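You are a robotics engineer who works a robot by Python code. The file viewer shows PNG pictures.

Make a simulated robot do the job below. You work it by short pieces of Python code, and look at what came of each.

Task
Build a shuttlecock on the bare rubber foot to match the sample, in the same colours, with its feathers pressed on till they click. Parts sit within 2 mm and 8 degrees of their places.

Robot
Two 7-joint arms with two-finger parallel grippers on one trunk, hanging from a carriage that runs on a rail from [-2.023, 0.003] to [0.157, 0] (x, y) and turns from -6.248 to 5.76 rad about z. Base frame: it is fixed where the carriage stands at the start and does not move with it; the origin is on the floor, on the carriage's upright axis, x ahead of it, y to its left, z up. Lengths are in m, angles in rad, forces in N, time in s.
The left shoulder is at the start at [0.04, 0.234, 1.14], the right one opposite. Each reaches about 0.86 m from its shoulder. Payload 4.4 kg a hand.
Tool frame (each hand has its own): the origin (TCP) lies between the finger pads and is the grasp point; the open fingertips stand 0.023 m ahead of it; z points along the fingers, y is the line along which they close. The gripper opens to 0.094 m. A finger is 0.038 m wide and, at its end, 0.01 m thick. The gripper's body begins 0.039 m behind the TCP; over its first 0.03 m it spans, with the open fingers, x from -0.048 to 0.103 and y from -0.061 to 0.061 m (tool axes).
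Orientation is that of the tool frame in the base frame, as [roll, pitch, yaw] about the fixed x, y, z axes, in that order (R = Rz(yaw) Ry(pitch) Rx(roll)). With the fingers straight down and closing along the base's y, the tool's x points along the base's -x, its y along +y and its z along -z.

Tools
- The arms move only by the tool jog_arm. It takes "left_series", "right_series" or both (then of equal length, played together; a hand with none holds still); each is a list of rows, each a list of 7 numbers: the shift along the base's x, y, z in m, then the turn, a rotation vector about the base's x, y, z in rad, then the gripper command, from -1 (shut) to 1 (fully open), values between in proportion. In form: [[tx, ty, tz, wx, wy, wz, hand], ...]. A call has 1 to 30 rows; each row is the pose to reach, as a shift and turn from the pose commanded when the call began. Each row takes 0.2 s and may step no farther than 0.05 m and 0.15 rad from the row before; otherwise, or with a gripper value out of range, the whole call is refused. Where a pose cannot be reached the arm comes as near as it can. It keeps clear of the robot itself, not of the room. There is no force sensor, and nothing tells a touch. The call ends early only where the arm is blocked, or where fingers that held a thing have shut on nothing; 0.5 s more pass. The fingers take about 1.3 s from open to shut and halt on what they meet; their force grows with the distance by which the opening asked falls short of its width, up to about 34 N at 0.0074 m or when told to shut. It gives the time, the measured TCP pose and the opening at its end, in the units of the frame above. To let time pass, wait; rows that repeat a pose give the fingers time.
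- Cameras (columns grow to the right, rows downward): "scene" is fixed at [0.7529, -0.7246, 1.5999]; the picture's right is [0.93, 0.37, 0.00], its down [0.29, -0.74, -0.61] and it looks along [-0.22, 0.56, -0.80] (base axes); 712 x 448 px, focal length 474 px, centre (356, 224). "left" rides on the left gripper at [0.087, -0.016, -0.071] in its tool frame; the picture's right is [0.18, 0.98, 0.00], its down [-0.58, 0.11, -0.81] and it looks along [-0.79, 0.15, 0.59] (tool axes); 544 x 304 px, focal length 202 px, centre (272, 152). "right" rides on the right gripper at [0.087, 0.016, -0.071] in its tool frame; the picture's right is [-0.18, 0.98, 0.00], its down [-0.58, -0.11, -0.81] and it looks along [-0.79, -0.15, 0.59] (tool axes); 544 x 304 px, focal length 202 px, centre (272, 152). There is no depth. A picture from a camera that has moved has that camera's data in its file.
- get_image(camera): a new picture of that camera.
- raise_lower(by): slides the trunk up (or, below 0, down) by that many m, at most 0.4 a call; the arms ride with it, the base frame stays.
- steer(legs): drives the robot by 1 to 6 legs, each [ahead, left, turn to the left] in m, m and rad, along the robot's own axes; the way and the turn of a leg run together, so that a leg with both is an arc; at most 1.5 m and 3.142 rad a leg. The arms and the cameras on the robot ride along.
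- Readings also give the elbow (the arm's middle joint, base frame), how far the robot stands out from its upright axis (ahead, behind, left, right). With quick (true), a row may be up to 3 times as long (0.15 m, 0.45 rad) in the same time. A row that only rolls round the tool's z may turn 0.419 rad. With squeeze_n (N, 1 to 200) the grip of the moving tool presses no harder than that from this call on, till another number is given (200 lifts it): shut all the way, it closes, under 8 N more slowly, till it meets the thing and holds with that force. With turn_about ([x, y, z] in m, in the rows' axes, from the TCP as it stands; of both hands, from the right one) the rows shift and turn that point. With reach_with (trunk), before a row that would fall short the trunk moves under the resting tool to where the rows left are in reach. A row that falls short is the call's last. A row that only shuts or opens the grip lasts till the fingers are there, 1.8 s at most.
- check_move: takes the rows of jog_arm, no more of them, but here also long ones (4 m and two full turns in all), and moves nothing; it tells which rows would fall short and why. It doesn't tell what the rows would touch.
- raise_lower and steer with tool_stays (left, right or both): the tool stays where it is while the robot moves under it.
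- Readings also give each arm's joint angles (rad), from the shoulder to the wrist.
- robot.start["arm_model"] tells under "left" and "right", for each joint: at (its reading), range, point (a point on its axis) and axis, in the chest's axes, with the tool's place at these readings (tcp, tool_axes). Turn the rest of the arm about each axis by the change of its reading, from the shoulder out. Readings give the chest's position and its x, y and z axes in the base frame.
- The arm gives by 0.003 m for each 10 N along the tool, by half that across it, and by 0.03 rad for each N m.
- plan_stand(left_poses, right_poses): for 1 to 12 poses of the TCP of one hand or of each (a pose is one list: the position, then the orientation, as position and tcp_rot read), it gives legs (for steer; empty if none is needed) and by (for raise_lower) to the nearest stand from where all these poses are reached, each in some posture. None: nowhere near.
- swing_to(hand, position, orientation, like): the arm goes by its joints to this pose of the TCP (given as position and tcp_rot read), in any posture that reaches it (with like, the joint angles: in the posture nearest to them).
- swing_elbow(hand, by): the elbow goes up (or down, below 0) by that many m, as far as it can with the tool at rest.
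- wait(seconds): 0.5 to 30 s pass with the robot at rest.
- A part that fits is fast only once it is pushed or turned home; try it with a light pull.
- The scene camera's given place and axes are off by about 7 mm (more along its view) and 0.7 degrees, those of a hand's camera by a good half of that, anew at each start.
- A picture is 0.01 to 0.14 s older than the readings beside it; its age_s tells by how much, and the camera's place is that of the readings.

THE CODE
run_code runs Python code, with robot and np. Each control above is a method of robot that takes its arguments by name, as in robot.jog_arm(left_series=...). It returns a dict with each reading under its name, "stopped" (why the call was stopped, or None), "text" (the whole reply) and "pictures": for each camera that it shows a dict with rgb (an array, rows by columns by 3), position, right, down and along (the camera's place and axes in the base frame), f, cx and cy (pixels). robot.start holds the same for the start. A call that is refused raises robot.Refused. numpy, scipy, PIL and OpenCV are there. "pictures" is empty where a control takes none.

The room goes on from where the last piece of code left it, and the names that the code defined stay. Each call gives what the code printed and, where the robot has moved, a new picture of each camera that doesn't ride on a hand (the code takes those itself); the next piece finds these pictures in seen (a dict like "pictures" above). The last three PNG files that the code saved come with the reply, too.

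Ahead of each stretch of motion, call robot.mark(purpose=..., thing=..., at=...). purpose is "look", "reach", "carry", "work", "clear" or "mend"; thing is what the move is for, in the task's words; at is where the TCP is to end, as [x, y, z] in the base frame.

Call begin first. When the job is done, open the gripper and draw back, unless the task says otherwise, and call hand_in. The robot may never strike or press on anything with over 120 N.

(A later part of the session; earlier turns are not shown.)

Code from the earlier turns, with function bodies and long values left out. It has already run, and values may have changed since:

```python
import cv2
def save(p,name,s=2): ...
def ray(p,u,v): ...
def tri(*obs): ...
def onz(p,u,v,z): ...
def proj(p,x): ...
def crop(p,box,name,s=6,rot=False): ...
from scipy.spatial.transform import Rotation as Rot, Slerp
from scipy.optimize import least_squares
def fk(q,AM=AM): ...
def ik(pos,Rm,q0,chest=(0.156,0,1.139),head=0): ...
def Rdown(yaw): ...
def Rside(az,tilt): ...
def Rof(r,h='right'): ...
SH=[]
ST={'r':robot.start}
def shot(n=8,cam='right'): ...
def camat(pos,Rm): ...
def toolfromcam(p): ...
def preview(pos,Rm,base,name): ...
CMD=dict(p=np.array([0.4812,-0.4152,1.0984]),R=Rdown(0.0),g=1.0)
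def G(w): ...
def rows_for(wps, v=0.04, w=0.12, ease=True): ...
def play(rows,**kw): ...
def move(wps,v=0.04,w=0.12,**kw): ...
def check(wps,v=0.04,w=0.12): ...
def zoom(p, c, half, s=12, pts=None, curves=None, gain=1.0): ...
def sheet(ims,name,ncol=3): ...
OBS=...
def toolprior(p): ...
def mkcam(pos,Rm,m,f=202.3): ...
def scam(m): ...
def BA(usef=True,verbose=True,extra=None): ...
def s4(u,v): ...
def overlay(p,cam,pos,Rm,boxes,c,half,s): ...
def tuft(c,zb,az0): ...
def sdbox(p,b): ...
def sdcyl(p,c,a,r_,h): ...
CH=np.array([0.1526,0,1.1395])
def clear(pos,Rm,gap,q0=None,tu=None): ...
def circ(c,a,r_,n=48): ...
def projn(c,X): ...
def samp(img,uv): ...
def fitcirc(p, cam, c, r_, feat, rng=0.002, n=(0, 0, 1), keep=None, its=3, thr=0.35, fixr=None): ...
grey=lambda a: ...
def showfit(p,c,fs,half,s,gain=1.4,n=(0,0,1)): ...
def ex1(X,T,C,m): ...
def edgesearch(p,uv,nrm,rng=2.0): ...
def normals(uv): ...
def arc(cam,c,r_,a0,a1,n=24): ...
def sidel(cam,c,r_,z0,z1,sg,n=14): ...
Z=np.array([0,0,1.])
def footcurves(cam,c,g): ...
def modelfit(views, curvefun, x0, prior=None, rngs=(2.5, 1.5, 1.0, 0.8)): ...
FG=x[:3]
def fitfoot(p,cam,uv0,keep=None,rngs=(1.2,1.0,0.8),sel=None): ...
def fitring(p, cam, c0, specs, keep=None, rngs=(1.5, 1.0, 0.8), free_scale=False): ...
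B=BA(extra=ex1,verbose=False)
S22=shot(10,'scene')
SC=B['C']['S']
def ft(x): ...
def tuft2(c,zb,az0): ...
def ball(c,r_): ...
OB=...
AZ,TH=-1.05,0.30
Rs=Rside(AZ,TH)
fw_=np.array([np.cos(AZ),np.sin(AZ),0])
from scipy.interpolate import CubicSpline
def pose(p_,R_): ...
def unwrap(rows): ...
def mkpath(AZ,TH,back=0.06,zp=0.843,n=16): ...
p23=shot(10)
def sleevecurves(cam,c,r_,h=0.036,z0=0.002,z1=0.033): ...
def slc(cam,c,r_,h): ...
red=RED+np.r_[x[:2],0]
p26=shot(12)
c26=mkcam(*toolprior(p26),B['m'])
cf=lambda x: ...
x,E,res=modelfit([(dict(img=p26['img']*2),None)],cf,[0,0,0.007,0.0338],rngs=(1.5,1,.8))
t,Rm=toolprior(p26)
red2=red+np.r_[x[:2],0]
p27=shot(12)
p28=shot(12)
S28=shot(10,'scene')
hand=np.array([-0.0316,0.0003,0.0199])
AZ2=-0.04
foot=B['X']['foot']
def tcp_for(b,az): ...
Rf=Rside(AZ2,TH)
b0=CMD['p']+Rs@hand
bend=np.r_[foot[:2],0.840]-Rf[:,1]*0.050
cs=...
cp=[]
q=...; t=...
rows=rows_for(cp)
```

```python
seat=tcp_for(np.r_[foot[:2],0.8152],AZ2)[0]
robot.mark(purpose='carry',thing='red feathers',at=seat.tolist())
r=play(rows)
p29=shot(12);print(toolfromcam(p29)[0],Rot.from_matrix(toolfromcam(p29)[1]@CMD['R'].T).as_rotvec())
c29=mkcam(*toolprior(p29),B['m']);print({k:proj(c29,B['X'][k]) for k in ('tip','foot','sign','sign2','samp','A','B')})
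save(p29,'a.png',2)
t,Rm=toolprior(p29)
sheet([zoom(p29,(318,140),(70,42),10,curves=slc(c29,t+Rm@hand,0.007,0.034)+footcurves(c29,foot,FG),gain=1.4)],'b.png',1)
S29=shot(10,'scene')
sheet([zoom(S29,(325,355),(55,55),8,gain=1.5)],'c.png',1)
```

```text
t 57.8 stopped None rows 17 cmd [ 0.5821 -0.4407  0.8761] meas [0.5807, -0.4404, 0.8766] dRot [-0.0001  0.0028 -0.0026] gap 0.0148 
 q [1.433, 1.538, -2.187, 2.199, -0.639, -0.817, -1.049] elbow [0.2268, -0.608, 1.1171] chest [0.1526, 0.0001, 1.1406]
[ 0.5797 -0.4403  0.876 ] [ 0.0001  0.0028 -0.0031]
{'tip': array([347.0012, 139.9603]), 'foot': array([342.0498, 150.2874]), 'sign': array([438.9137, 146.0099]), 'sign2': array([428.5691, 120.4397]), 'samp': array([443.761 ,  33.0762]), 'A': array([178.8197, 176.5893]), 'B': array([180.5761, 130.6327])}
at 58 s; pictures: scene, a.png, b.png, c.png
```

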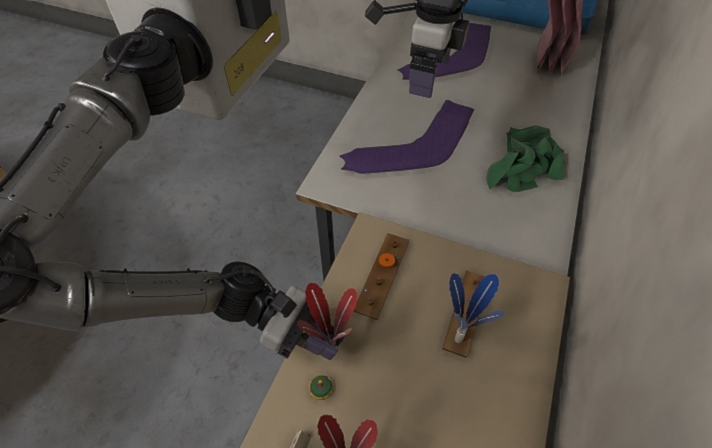

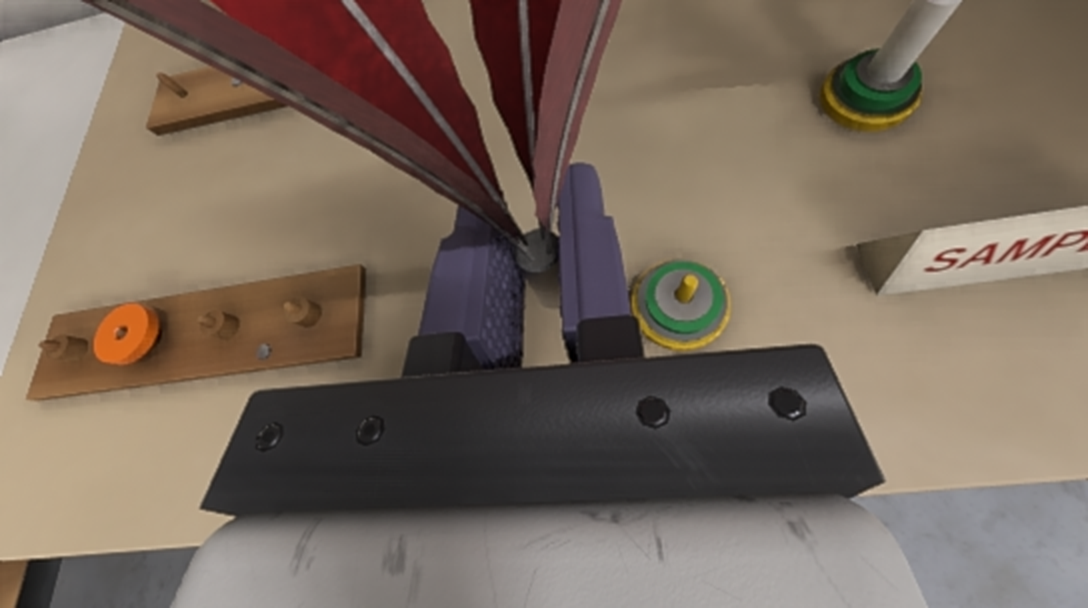

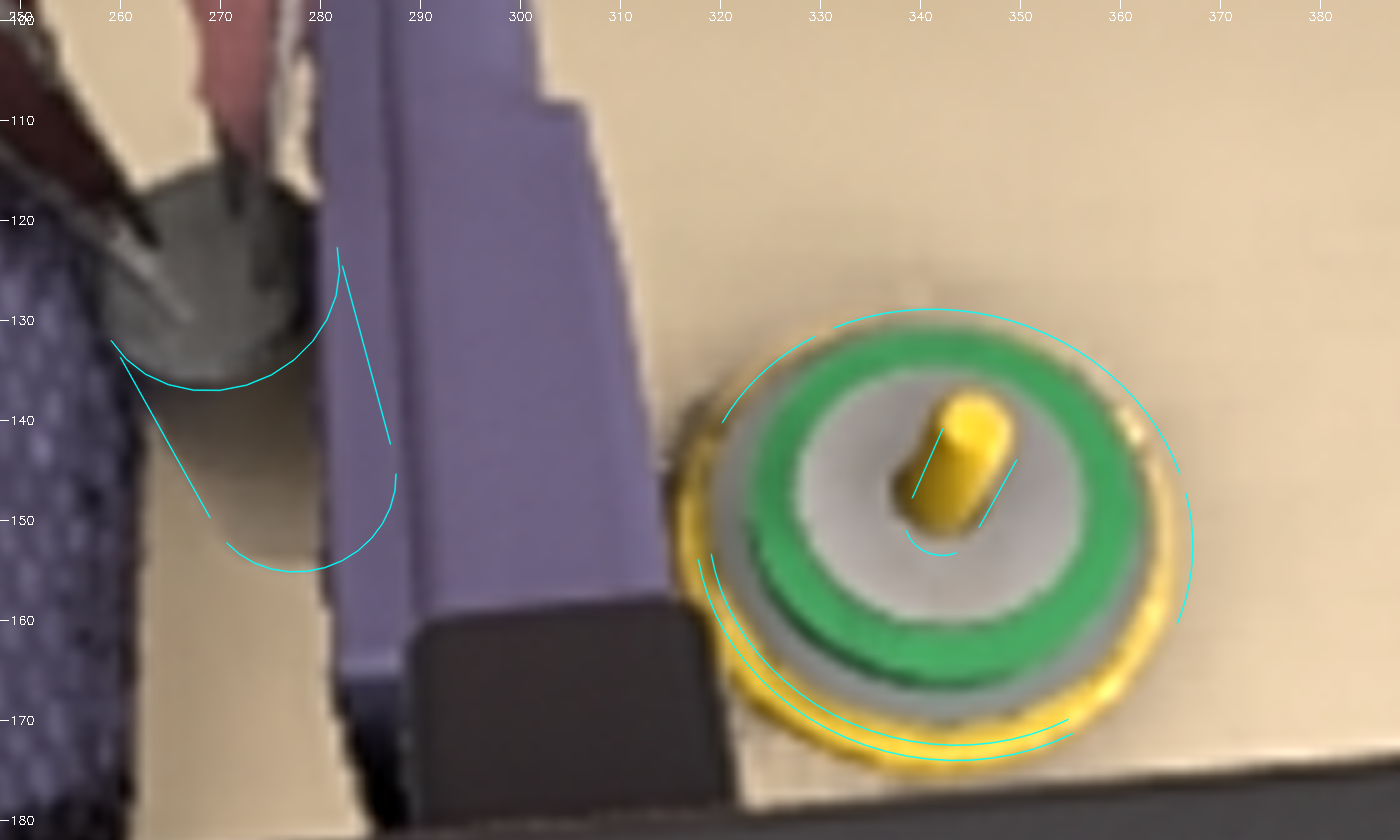

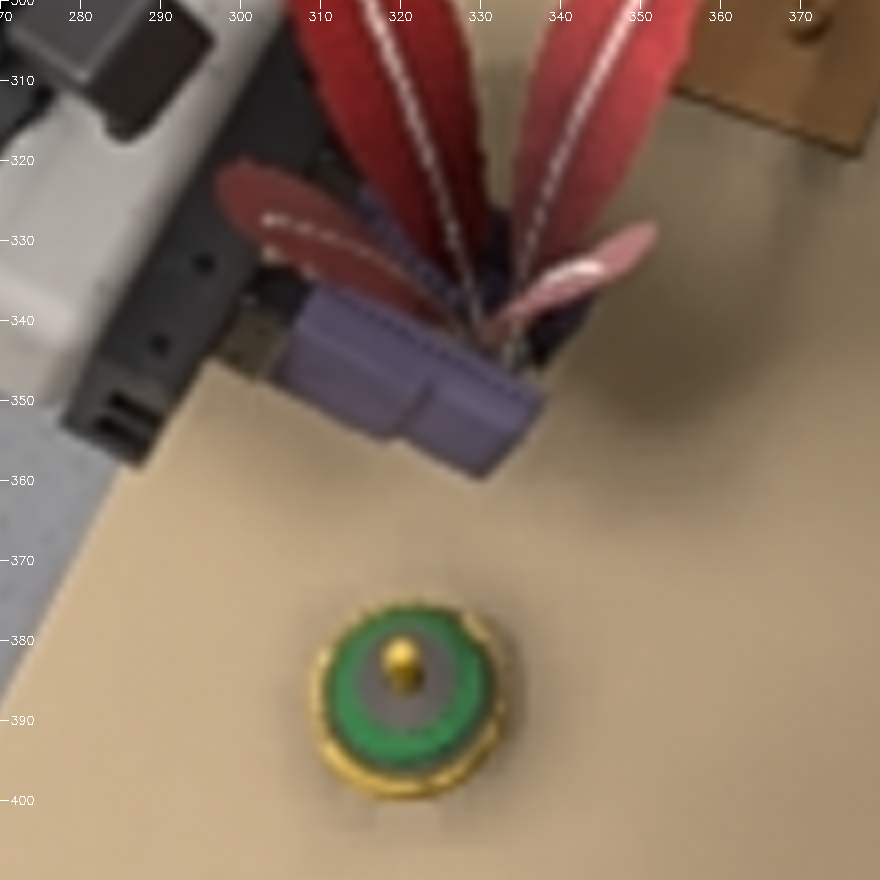

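```python
sheet([zoom(p29,proj(c29,B['X'][k]),12,14,gain=1.4) for k in ('sign','sign2','A','B','orange','screw','tip')]+[zoom(p29,(440,40),28,6,gain=1.4)],'a.png',4)
t,Rm=toolprior(p29)
def slh(cam,c,r_=0.0069,h=0.034,tilt=(0,0)):
    top=c+Z*h+np.r_[tilt,0]
    return [arc(cam,c,r_,-80,20,12),sidel(cam,c,r_,0.001,h-0.012,-1),arc(cam,top,r_,-60,30,10),arc(cam,top+Z*0.0005,r_-0.0003,185,225,6)]
cf=lambda x:[slh(c29,t+Rm@hand+np.r_[x[:2],0])]
x,E,res=modelfit([(p29,lambda u,v:u<278)],cf,[0,0],rngs=(1.5,1,.8));print(x,res)
hand2=hand+Rm.T@np.r_[x,0];print(hand2)
ff=fitfoot(p29,c29,(340.8,151.2),sel=(1,2,3,4),rngs=(1.2,1,.8));print(ff[:3],onz(c29,345.6,140.7,0.8315))
c23=mkcam(*toolprior(p23),B['m']);ff23=fitfoot(p23,c23,(270.2,75.3),sel=(1,2,3),rngs=(1.2,1,.8));print(ff23[:3],onz(c23,269.7,97.2,0.8315))
print('scene',onz(SC,320.0,381.7,0.8315))
sheet([zoom(p29,(318,140),(70,42),10,curves=cf(x)[0]+ff[4],pts=np.vstack([E[0],ff[3]]),gain=1.4)],'b.png',1)
```

```text
[0.0005 0.0002] 0.19553294085725223
[-0.0315  0.0001  0.0204]
(array([ 0.5896, -0.4898,  0.8077]), array([340.2213, 150.6528]), np.float64(0.22008852308488513)) [ 0.5893 -0.4901  0.8315]
(array([ 0.59  , -0.4914,  0.8077]), array([269.9059,  75.7625]), np.float64(0.16532487750398625)) [ 0.5901 -0.491   0.8315]
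scene [ 0.5909 -0.4907  0.8315]
at 58 s; pictures: a.png, b.png
```

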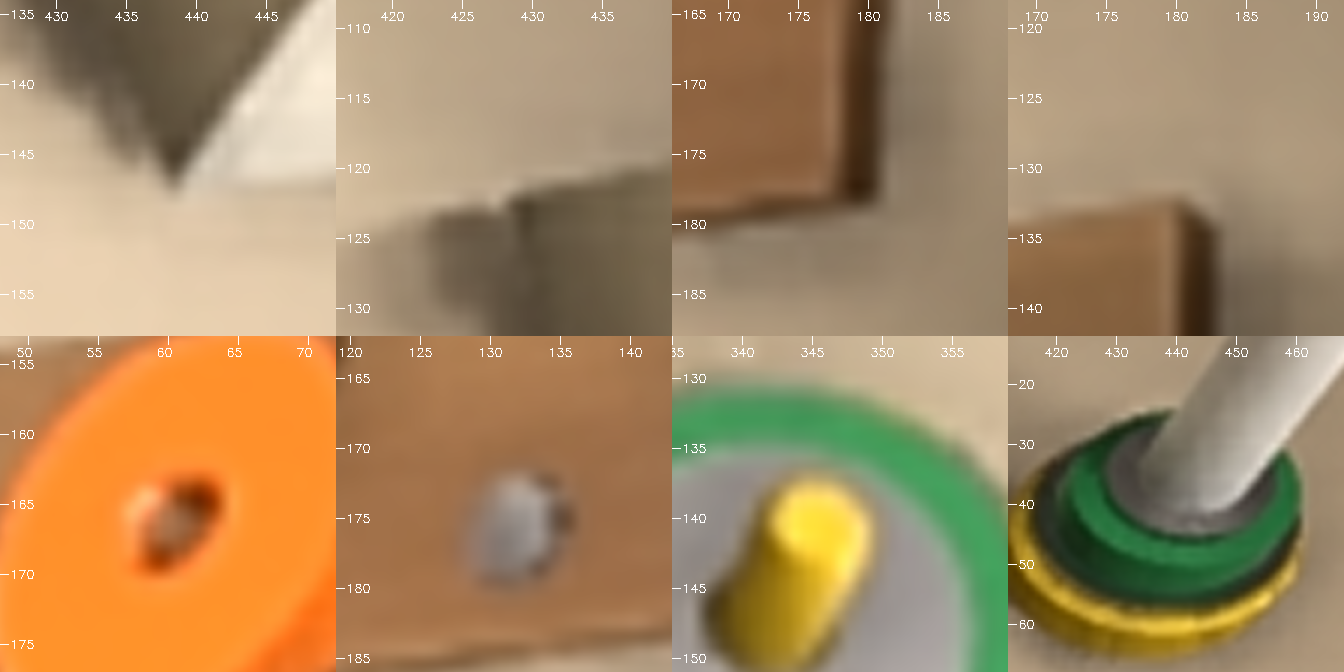

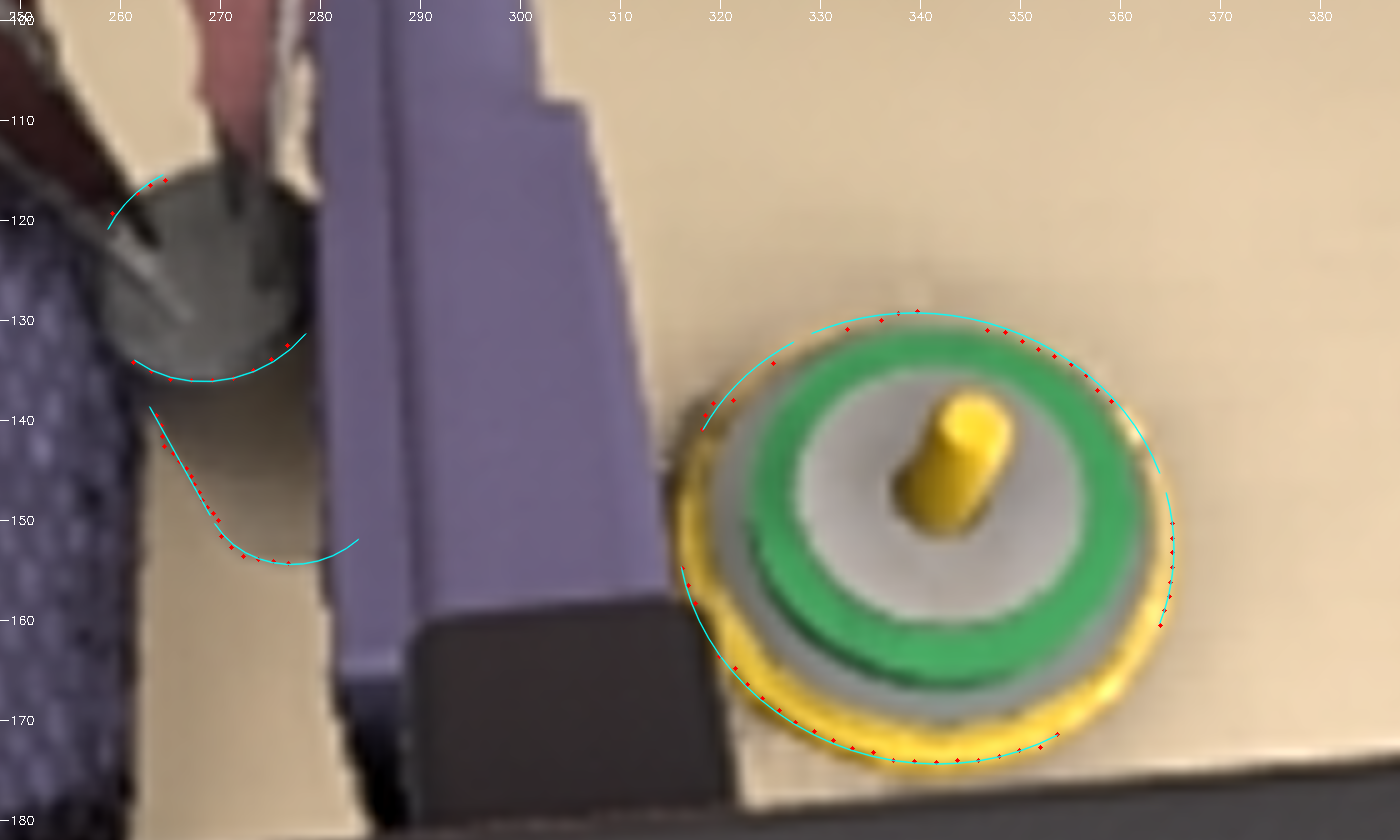

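```python
assert SH[29] is p29
OBS[29]=dict(sign=(438.4,147.3),sign2=(428.2,122.2),A=(178.0,178.0),B=(180.0,132.1),orange=(60.7,166.5),screw=(132.3,175.8),samp=(442.2,35.3,0.6),tip2=(345.5,140.5,0.25),foot2=(*ff[1],0.3))
OBS[23]=dict(tip2=(269.7,97.2,0.3),foot2=(*ff23[1],0.3));OBS[22]=dict(tip2=(268.6,130.2,0.3),sign=(277.5,161.2));OBS['S']['tip2']=(320.0,381.7)
def ex2(X,T,C,m): return ex1(X,T,C,m)+[(X['tip2']-X['foot2'])[:2]/0.0002,np.array([X['tip2'][2]-X['tip'][2],X['foot2'][2]-X['foot'][2],X['A'][2]-X['B'][2]])/0.0002]
B=BA(extra=ex2);tip=B['X']['tip2'];foot=B['X']['foot2']
t,Rm=B['T'][29];C=B['C'][29]
cf=lambda x:[slh(C,t+Rm@hand2+np.r_[x[:2],0])]
x,E,res=modelfit([(p29,lambda u,v:u<278)],cf,[0,0],rngs=(1.2,1,.8));hand3=hand2+Rm.T@np.r_[x,0];print(hand3,res)
now=t+Rm@hand3;d=tip+[0,0,0.0022]-now;print(now,d)
robot.mark(purpose='carry',thing='red feathers',at=(CMD['p']+d).tolist())
r=move([(CMD['p']+d*[0.85,0.85,0.55],Rf,-1),(CMD['p']+d,Rf,-1,0.006)],v=0.015)
p30=shot(12);print(toolfromcam(p30)[0],Rot.from_matrix(toolfromcam(p30)[1]@CMD['R'].T).as_rotvec())
c30=mkcam(*toolprior(p30),B['m']);print({k:proj(c30,B['X'][k]) for k in ('tip2','sign','sign2','samp','A','B')})
save(p30,'a.png',2)
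t,Rm=toolprior(p30)
sheet([zoom(p30,(278,145),(45,45),10,gain=1.5)],'b.png',1)
sheet([zoom(p30,proj(c30,B['X'][k]),12,14,gain=1.4) for k in ('sign','sign2','A','B','orange','screw')]+[zoom(p30,proj(c30,B['X']['samp']),28,6,gain=1.4)],'c.png',4)
```

```text
cost 116.38973637886241 dof 189 
mount [-0.0034 -0.0003  0.0019 -0.0008 -0.0041 -0.0111] sd [0.0003 0.0002 0.0005 0.0012 0.0012 0.0012] 
scene [-0.008   0.0107 -0.0086  0.0034  0.005   0.0014] fg [-0.0007  0.001   0.0005]
[[ 0.0005  0.      0.0005 -0.0001 -0.0011  0.0001]
 [-0.0004  0.0001 -0.0001  0.0002  0.0005 -0.0001]
 [ 0.001  -0.0006  0.0002 -0.0003 -0.0002  0.0001]
 [ 0.0003  0.      0.0003 -0.0001 -0.     -0.0001]
 [ 0.0001 -0.0001  0.0001  0.0001  0.0001 -0.0002]
 [ 0.0002 -0.0007 -0.0003 -0.0002  0.     -0.0001]
 [ 0.0002  0.0003  0.0002  0.0003 -0.0002 -0.0001]
 [-0.0003  0.0005 -0.0009 -0.0001  0.0002  0.0003]
 [-0.0005  0.0001  0.0006 -0.0003  0.0003  0.0001]
 [-0.0002  0.0005 -0.0005  0.0003  0.0002 -0.0001]
 [-0.0006 -0.0004  0.     -0.      0.0003  0.    ]
 [-0.0004  0.0004  0.0003  0.     -0.0001 -0.0002]
 [-0.0002  0.     -0.0001 -0.      0.0001  0.    ]
 [-0.0005 -0.0005  0.0002  0.      0.      0.    ]
 [ 0.0005 -0.0004  0.0004 -0.0002 -0.0001 -0.0001]
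 [-0.0004  0.0006 -0.0004  0.0001  0.      0.    ]
 [-0.0002 -0.0002  0.0002  0.0002 -0.0001  0.0002]
 [-0.0007  0.0005 -0.0002  0.0001  0.0001  0.    ]
 [ 0.0005  0.0001 -0.0002 -0.     -0.0001 -0.0001]
 [ 0.0004 -0.0001 -0.0002  0.0002 -0.0001  0.0003]
 [ 0.0003 -0.0004  0.     -0.0003 -0.0002 -0.0002]
 [ 0.0004  0.0003 -0.0002  0.0001 -0.0001 -0.    ]
 [ 0.     -0.0001 -0.      0.0001 -0.      0.    ]]
A [ 0.5873 -0.3405  0.8049] [0.0003 0.0003 0.0005] [(-0.0, 0.1), (0.3, 0.5), (-0.3, -0.0), (-0.2, 0.3), (-0.4, 0.1), (0.3, -0.1), (-0.0, -0.3)]
B [ 0.6347 -0.3404  0.8051] [0.0003 0.0003 0.0005] [(0.0, 0.1), (0.2, -0.3), (-0.1, 0.3), (-0.0, -0.1), (0.0, -0.3), (0.5, -0.0)]
PA [ 0.7592 -0.3506  0.807 ] [0.0003 0.0003 0.0006] [(0.0, 0.2), (-0.2, -0.2), (0.6, 0.4), (-0.2, 0.2), (0.4, 0.4), (-0.3, -0.3), (-0.2, -0.1), (-0.4, -0.1), (0.2, 0.7)]
PB [ 0.8019 -0.3504  0.8071] [0.0005 0.0003 0.0006] [(0.1, -0.2), (0.3, 0.1), (-0.4, -0.0), (-0.2, -0.2), (-0.3, -0.1), (0.1, -0.4), (0.1, -0.0)]
big [ 0.7249 -0.4547  0.8008] [0.0004 0.0003 0.0005] [(-0.0, -0.1), (0.0, 0.0), (-0.0, 0.1), (0.0, -0.1)]
big2 [ 0.7803 -0.3792  0.8008] [0.0005 0.0003 0.0005] [(0.1, 0.2), (0.0, -0.0), (-0.1, -0.1), (-0.0, 0.0)]
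foot [ 0.5897 -0.4913  0.8072] [0.0002 0.0003 0.0005] [(-0.1, 0.3), (-0.0, -0.0), (-0.0, -0.1), (0.1, -0.2), (0.4, 0.2), (0.0, -0.0), (-0.1, 0.0), (0.0, -0.1), (-0.1, -0.0), (0.2, -0.0), (-0.1, -0.0), (-0.0, -0.1), (-0.2, 0.2)]
foot2 [ 0.5906 -0.4906  0.8072] [0.0003 0.0003 0.0005] [(0.3, 0.1), (0.0, -0.2)]
green [ 0.6348 -0.3577  0.8041] [0.0003 0.0003 0.0006] [(0.1, -0.0), (0.1, 0.0), (-0.1, 0.1), (0.0, 0.0)]
orange [ 0.611  -0.2228  0.8194] [0.0006 0.0009 0.0009] [(0.0, 0.0), (0.1, 0.2), (-0.0, 0.0)]
samp [ 0.6811 -0.5961  0.8158] [0.0007 0.0009 0.0009] [(0.0, 0.3), (0.5, 0.4), (-0.0, -0.2), (-0.2, -0.3), (0.2, -0.3)]
screw [ 0.595  -0.2926  0.8066] [0.0005 0.0006 0.0009] [(-0.2, -0.1), (-0.5, -0.2), (0.5, -0.2), (-0.1, 0.1)]
sign [ 0.584  -0.569   0.7995] [0.0002 0.0004 0.0005] [(-0.1, -0.7), (-0.3, -0.7), (-0.1, 0.5), (-0.2, -0.0), (-0.2, -0.0), (0.1, 0.0), (-0.1, 0.4), (0.1, 0.0), (0.4, -0.3), (0.7, -0.5), (-0.1, 0.2), (0.0, -0.1)]
sign2 [ 0.6075 -0.569   0.7994] [0.0003 0.0005 0.0005] [(-0.5, -0.0), (0.1, -0.2), (0.0, 0.1), (0.1, 0.2), (-0.0, -0.2)]
small [ 0.5988 -0.3926  0.801 ] [0.0003 0.0003 0.0005] [(0.0, 0.0), (0.0, -0.1), (-0.1, 0.0), (0.0, -0.0)]
tip [ 0.5897 -0.4911  0.8309] [0.0002 0.0003 0.0005] [(0.3, 0.2), (-0.2, 0.0), (0.4, 0.1), (-0.0, 0.5), (0.2, 0.0), (0.0, -0.1), (0.1, -0.0), (-0.2, 0.1), (-0.2, -0.3), (-0.3, 0.3), (-0.1, 0.0)]
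tip2 [ 0.5906 -0.4906  0.8309] [0.0002 0.0003 0.0005] [(-0.1, 0.0), (-0.1, 0.0), (0.1, 0.1), (0.0, 0.1)]
[-0.0313  0.0001  0.0208] 0.19944084774659368
[ 0.5911 -0.4413  0.8403] [-0.0005 -0.0493 -0.0072]
t 59.2 stopped None rows 6 cmd [ 0.5816 -0.49    0.8689] meas [0.582, -0.4913, 0.869] dRot [-0.0001  0.0028 -0.0026] gap 0.0148 
 q [1.417, 1.602, -2.161, 2.089, -0.756, -0.674, -0.925] elbow [0.2026, -0.6077, 1.1216] chest [0.1525, -0.0, 1.1406]
[ 0.582  -0.4904  0.8689] [-0.0015 -0.0003 -0.0006]
{'tip2': array([277.1986, 149.1082]), 'sign': array([377.9431, 155.3746]), 'sign2': array([370.5546, 129.3812]), 'samp': array([386.7597,  41.6639]), 'A': array([123.753 , 184.4009]), 'B': array([130.4824, 137.9982])}
at 59 s; pictures: scene, a.png, b.png, c.png
```

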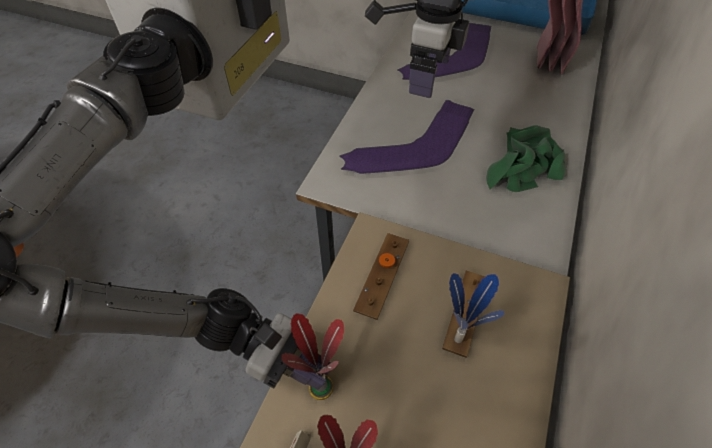

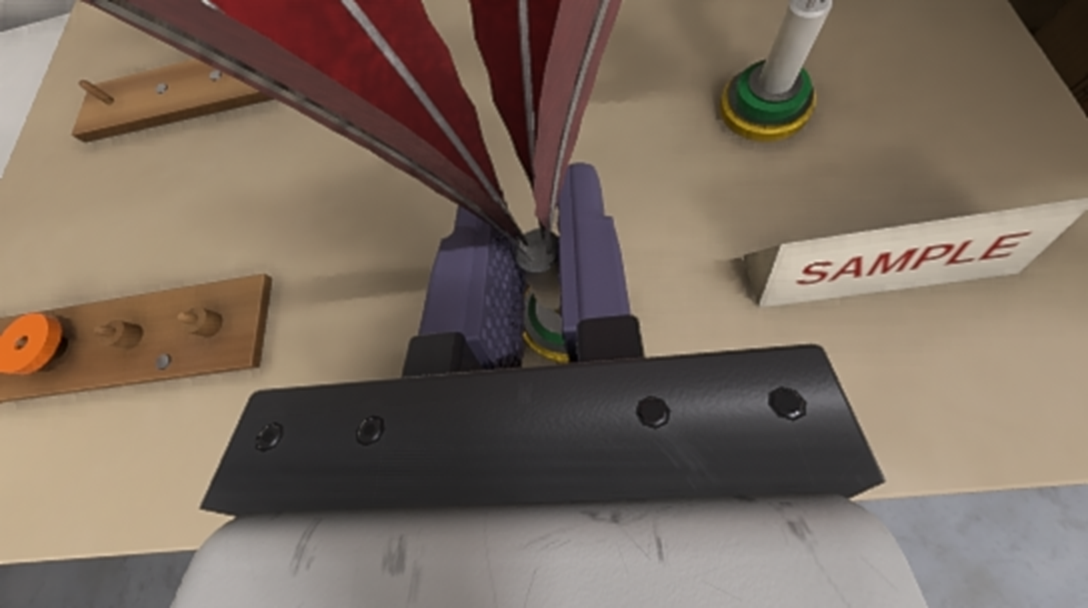

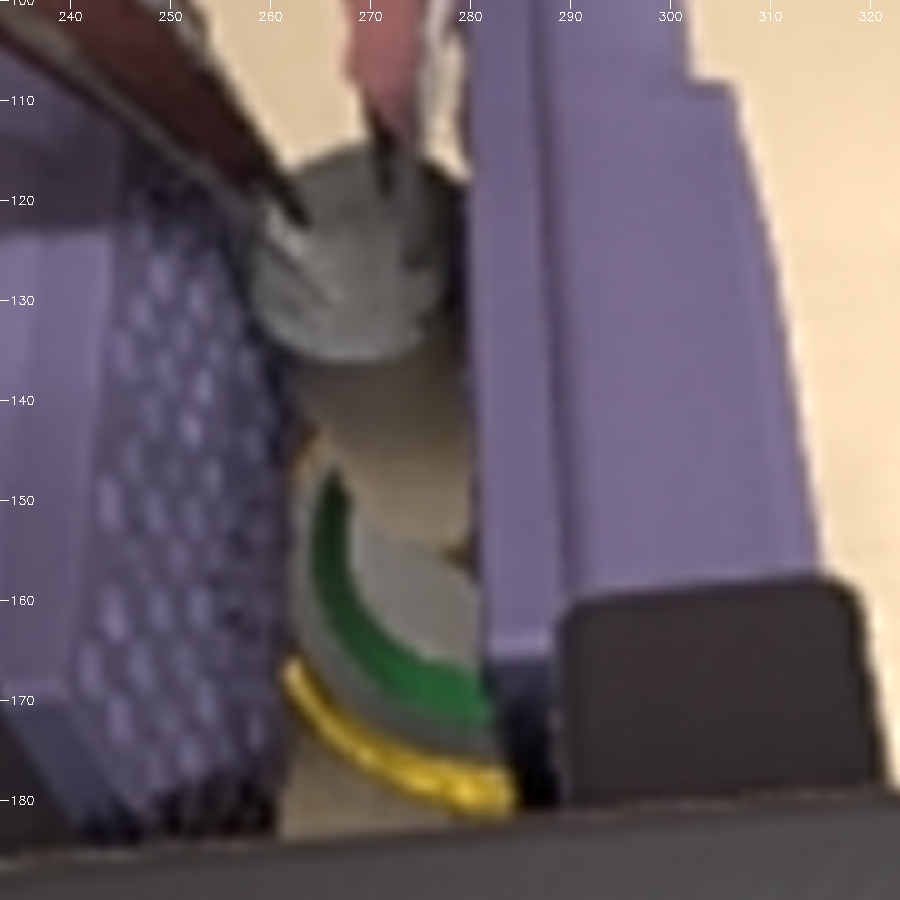

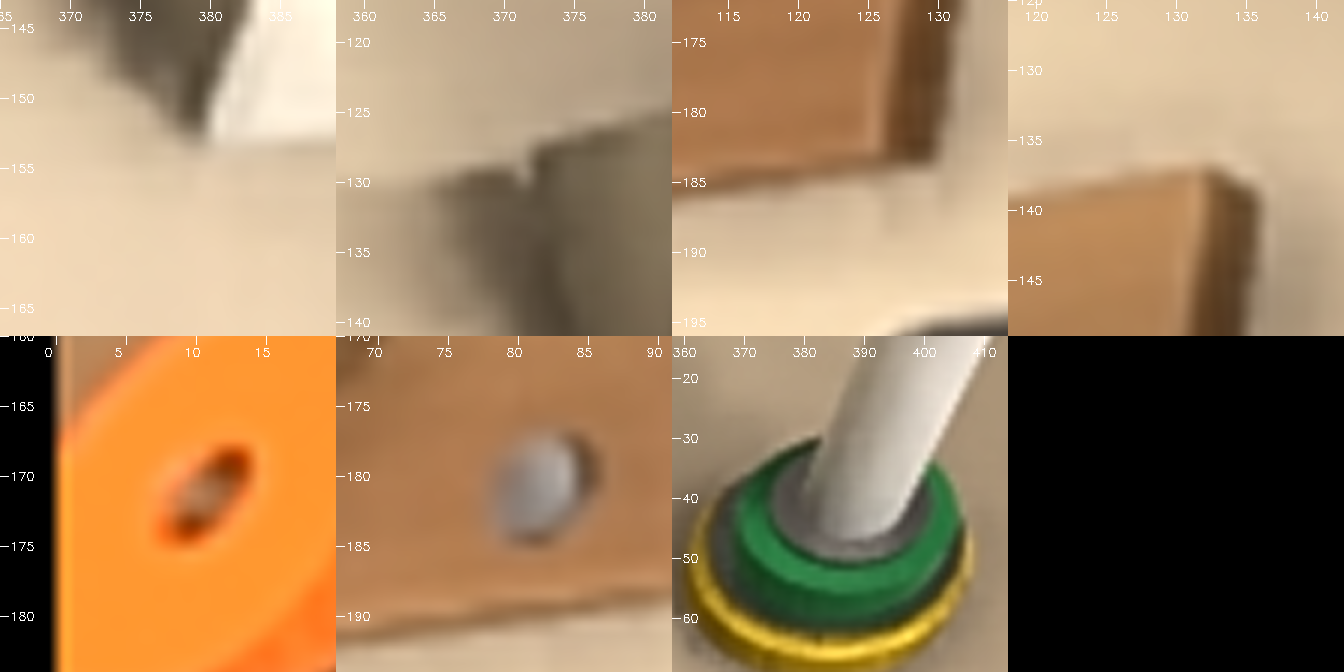

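```python
OBS[30]=dict(sign=(379.5,153.4),sign2=(371.8,127.7),A=(125.8,184.0),B=(132.3,136.8),orange=(10.7,171.4),screw=(82.2,180.9),samp=(387.9,40.7,0.6))
B=BA(extra=ex2,verbose=False);tip=B['X']['tip2'];foot=B['X']['foot2']
t,Rm=B['T'][30];C=B['C'][30];now=t+Rm@hand3;print(now,tip,now-tip)
C29=B['C'][29]
w29=fitring(p29,C29,onz(C29,342,147.6,0.8148),[(0.0111,0,-180,180)],free_scale=True);g29=fitring(p29,C29,onz(C29,342.8,148.4,0.8134),[(0.015,0,-180,180)],free_scale=True)
print(w29[0],w29[5],g29[0],g29[5])
cur=[arc(C,w29[0],0.0111*w29[5],-180,180,60),arc(C,g29[0],0.015*g29[5],-180,180,60),arc(C,foot-Z*0.001,0.0201,-180,180,60),arc(C,tip,0.003,-180,180)]+slh(C,now)
sheet([zoom(p30,(278,152),(32,34),14,curves=cur,gain=1.5)],'b.png',1)
```

```text
[ 0.5919 -0.4904  0.8331] [ 0.5905 -0.4909  0.8311] [0.0014 0.0005 0.002 ]
[ 0.591  -0.4911  0.8148] 1.0050114017812868 [ 0.5905 -0.492   0.8134] 1.0378605694317513
at 59 s; pictures: b.png
```

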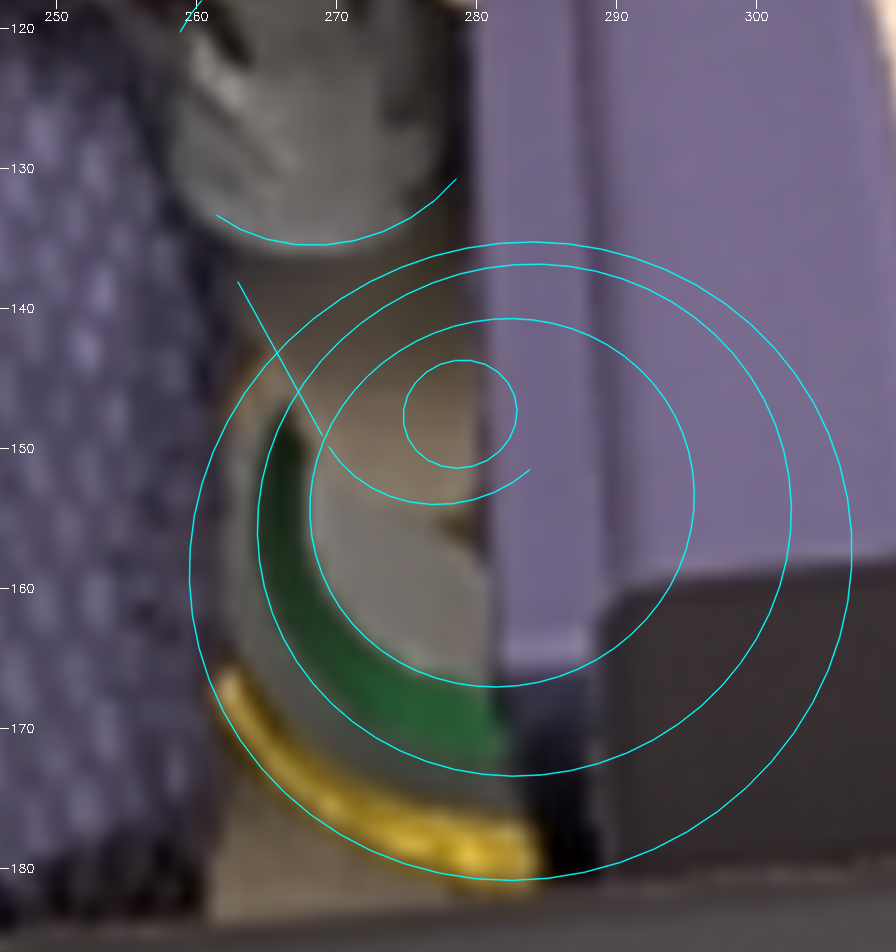

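```python
def inhand(p,C,t,Rm,h0):
    cf=lambda x:[slh(C,t+Rm@h0+np.r_[x[:2],0])]
    x,E,res=modelfit([(p,lambda u,v:u<278)],cf,[0,0],rngs=(1.2,1,.8));return h0+Rm.T@np.r_[x,0]
h4=inhand(p29,C29,*B['T'][29],hand3);print(h4,inhand(p30,C,t,Rm,hand3))
now=t+Rm@h4;off=now-tip;print(off)
M=B['m'].copy();X=dict(B['X'])
a=CMD['p']-np.r_[off[:2],0.001]
seat=np.r_[a[:2],CMD['p'][2]-(now[2]-0.8148)];print('seat',seat)
robot.mark(purpose='carry',thing='red feathers',at=seat.tolist())
r=move([(a,Rf,-1,0.0012),(a-[0,0,0.007],Rf,-1,0.002)])
p31=shot(12);print(toolfromcam(p31)[0],Rot.from_matrix(toolfromcam(p31)[1]@CMD['R'].T).as_rotvec())
def locate(p,ref=30):
    # track landmarks from a reference shot, solve the tool pose
    t0,R0=toolprior(p);c0=mkcam(t0,R0,M);Cr=B['C'][ref];ks=['sign','sign2','A','B','screw','samp']
    a=np.float32([proj(Cr,X[k]) for k in ks])-0.5;b=np.float32([proj(c0,X[k]) for k in ks])-0.5
    g0=cv2.cvtColor(SH[ref]['rgb'],cv2.COLOR_RGB2GRAY);g1=cv2.cvtColor(p['rgb'],cv2.COLOR_RGB2GRAY)
    b,st,er=cv2.calcOpticalFlowPyrLK(g0,g1,a,b.copy(),winSize=(13,13),maxLevel=1,flags=cv2.OPTFLOW_USE_INITIAL_FLOW);b=b+0.5
    T=lambda x:(t0+x[:3],Rot.from_rotvec(x[3:]).as_matrix()@R0)
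    s=least_squares(lambda x:np.r_[((projn(mkcam(*T(x),M),[X[k] for k in ks])-b)/0.3).ravel(),x[:3]/0.0007,x[3:]/0.0012],np.zeros(6),loss='soft_l1',x_scale=0.001)
    return T(s.x)
t,Rm=locate(p31);print('sleeve bottom',t+Rm@h4,'pin',tip)
C=mkcam(t,Rm,M)
def stackview(p,C,t,Rm): return zoom(p,(278,150),(32,38),12,curves=[arc(C,w29[0],0.0111,-180,180,60),arc(C,foot-Z*0.001,0.0201,-180,180,60)]+slh(C,t+Rm@h4),gain=1.5)
sheet([stackview(p31,C,t,Rm)],'b.png',1);save(p31,'a.png',2)
```

```text
[-0.0314  0.0001  0.0205] [-0.0314 -0.0003  0.0204]
[0.001  0.0005 0.002 ]
seat [ 0.5805 -0.4905  0.8506]
t 60.6 stopped None rows 6 cmd [ 0.5805 -0.4905  0.8609] meas [0.58, -0.4912, 0.8604] dRot [-0.0001  0.0028 -0.0026] gap 0.0147 
 q [1.401, 1.587, -2.173, 2.073, -0.787, -0.689, -0.89] elbow [0.2082, -0.6084, 1.119] chest [0.1526, -0.0, 1.1406]
[ 0.5791 -0.4897  0.8602] [-0.0001  0.0008 -0.0013]
sleeve bottom [ 0.5908 -0.4912  0.8256] pin [ 0.5905 -0.4909  0.8311]
at 61 s; pictures: scene, b.png, a.png
```

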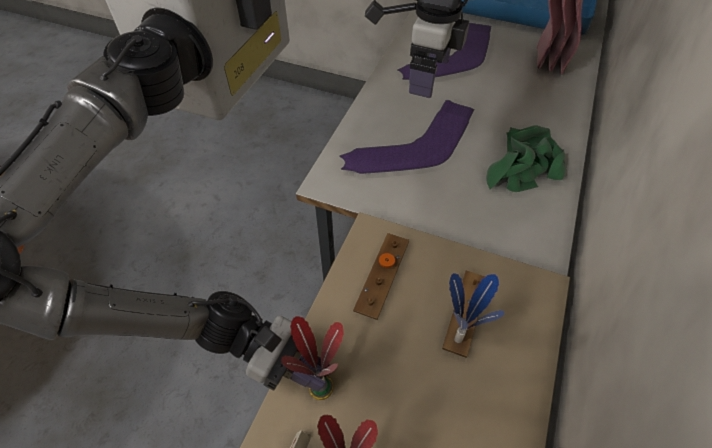

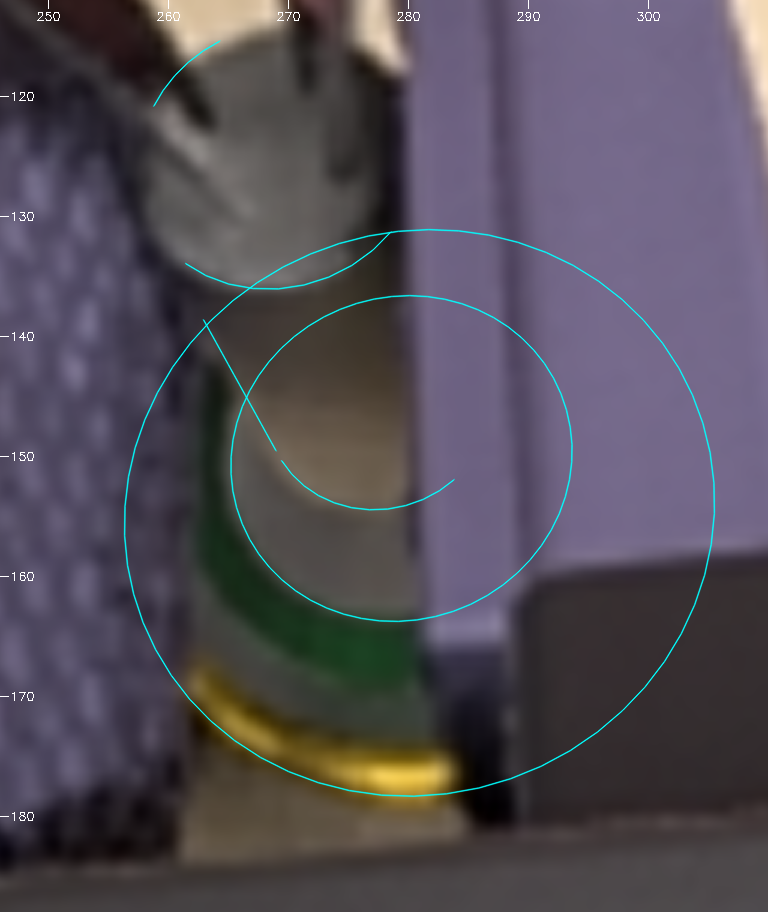

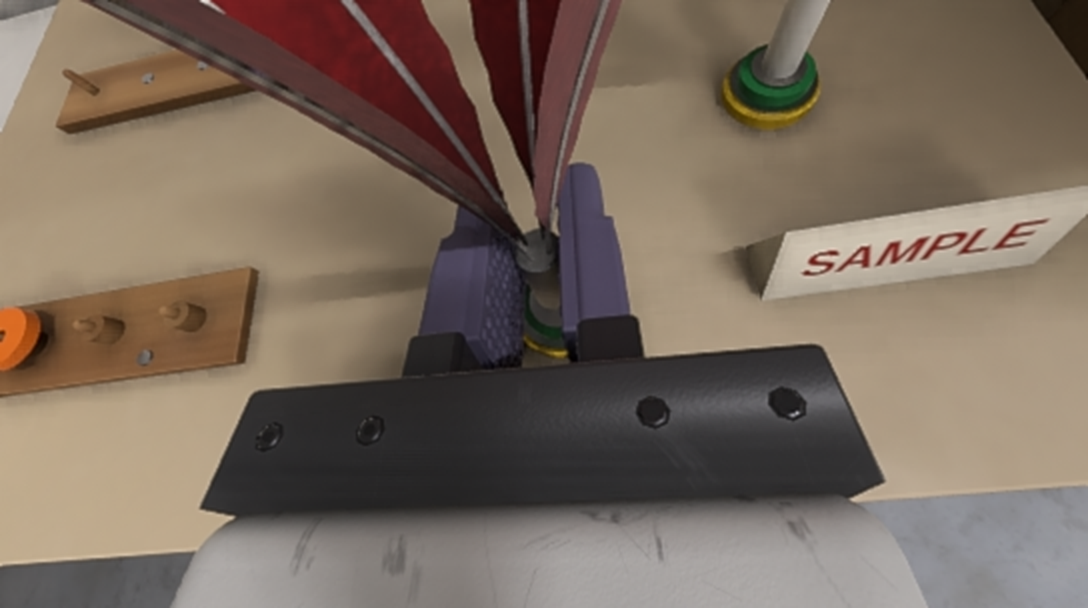

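```python
pr=np.r_[CMD['p'][:2]+[0,0.0001],seat[2]-0.0035]
robot.mark(purpose='work',thing='red feathers',at=seat.tolist())
rows=rows_for([(pr,Rf,-1)],v=0.0028);rows.append(rows[-1])
r=play(rows)
p32=shot(12);print(toolfromcam(p32)[0],Rot.from_matrix(toolfromcam(p32)[1]@CMD['R'].T).as_rotvec())
t,Rm=locate(p32);print('tcp',t,'sleeve bottom',t+Rm@h4,'pin',tip)
C=mkcam(t,Rm,M)
sheet([stackview(p32,C,t,Rm)],'b.png',1);save(p32,'a.png',2)
```

```text
t 62.2 stopped None rows 7 cmd [ 0.5805 -0.4904  0.8471] meas [0.5812, -0.4895, 0.8514] dRot [-0.0002 -0.0082 -0.0034] gap 0.0138 
 q [1.375, 1.559, -2.185, 2.051, -0.836, -0.728, -0.838] elbow [0.2171, -0.6086, 1.1159] chest [0.153, -0.0004, 1.1407]
[ 0.5797 -0.4897  0.8498] [ 0.     -0.0064 -0.0038]
tcp [ 0.5813 -0.4905  0.8516] sleeve bottom [ 0.5919 -0.491   0.8156] pin [ 0.5905 -0.4909  0.8311]
at 62 s; pictures: scene, b.png, a.png
```

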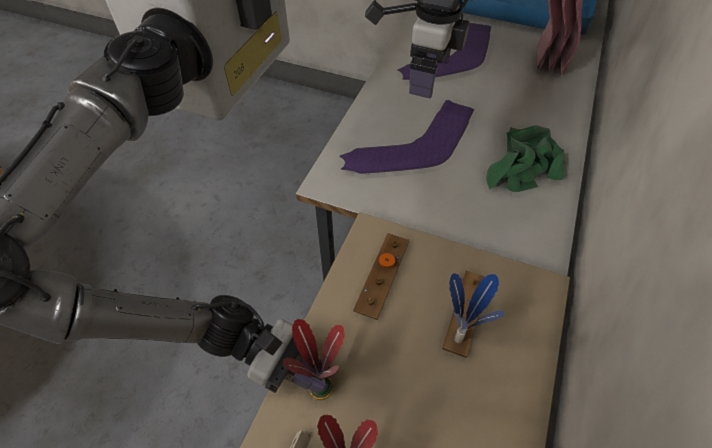

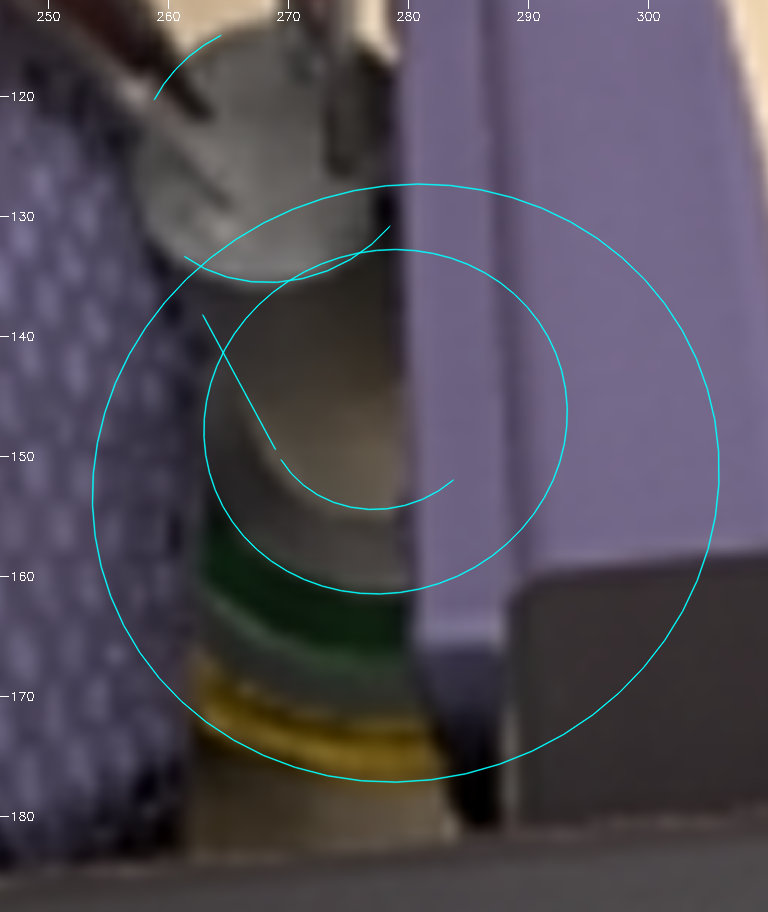

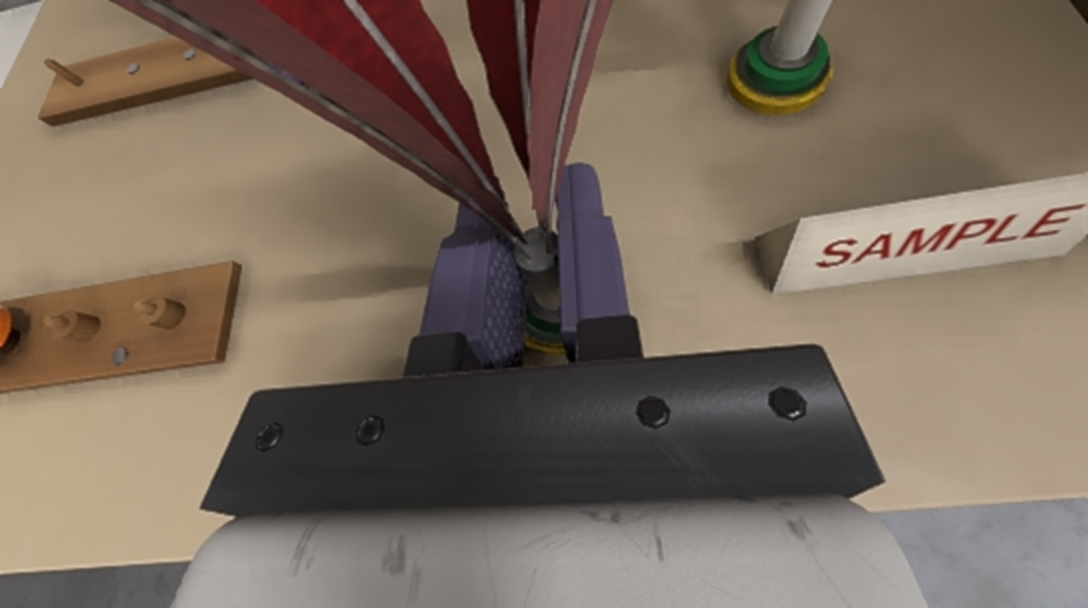

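```python
robot.mark(purpose='work',thing='red feathers',at=seat.tolist())
r=play([[-0.0002,0,-0.001,0,0,0,-1],[-0.0004,0,-0.002,0,0,0,-1]])
p33=shot(12);print(toolfromcam(p33)[0],Rot.from_matrix(toolfromcam(p33)[1]@CMD['R'].T).as_rotvec())
t,Rm=locate(p33);print('tcp',t,'sleeve bottom',t+Rm@h4,'pin',tip)
C=mkcam(t,Rm,M)
sheet([zoom(p,(275,150),(22,38),12,gain=1.8) for p in (p31,p32,p33)],'b.png',3);save(p33,'a.png',2)
```

```text
t 62.7 stopped None rows 2 cmd [ 0.5801 -0.4904  0.8451] meas [0.5813, -0.4897, 0.8513] dRot [ 0.0012 -0.0093 -0.0006] gap 0.0137 
 q [1.374, 1.559, -2.185, 2.049, -0.841, -0.73, -0.833] elbow [0.2171, -0.6086, 1.1159] chest [0.1532, -0.0011, 1.1405]
[ 0.581  -0.4914  0.8517] [-0.0007 -0.0107 -0.0003]
tcp [ 0.5811 -0.4904  0.8507] sleeve bottom [ 0.5918 -0.4909  0.8147] pin [ 0.5905 -0.4909  0.8311]
at 63 s; pictures: scene, b.png, a.png
```

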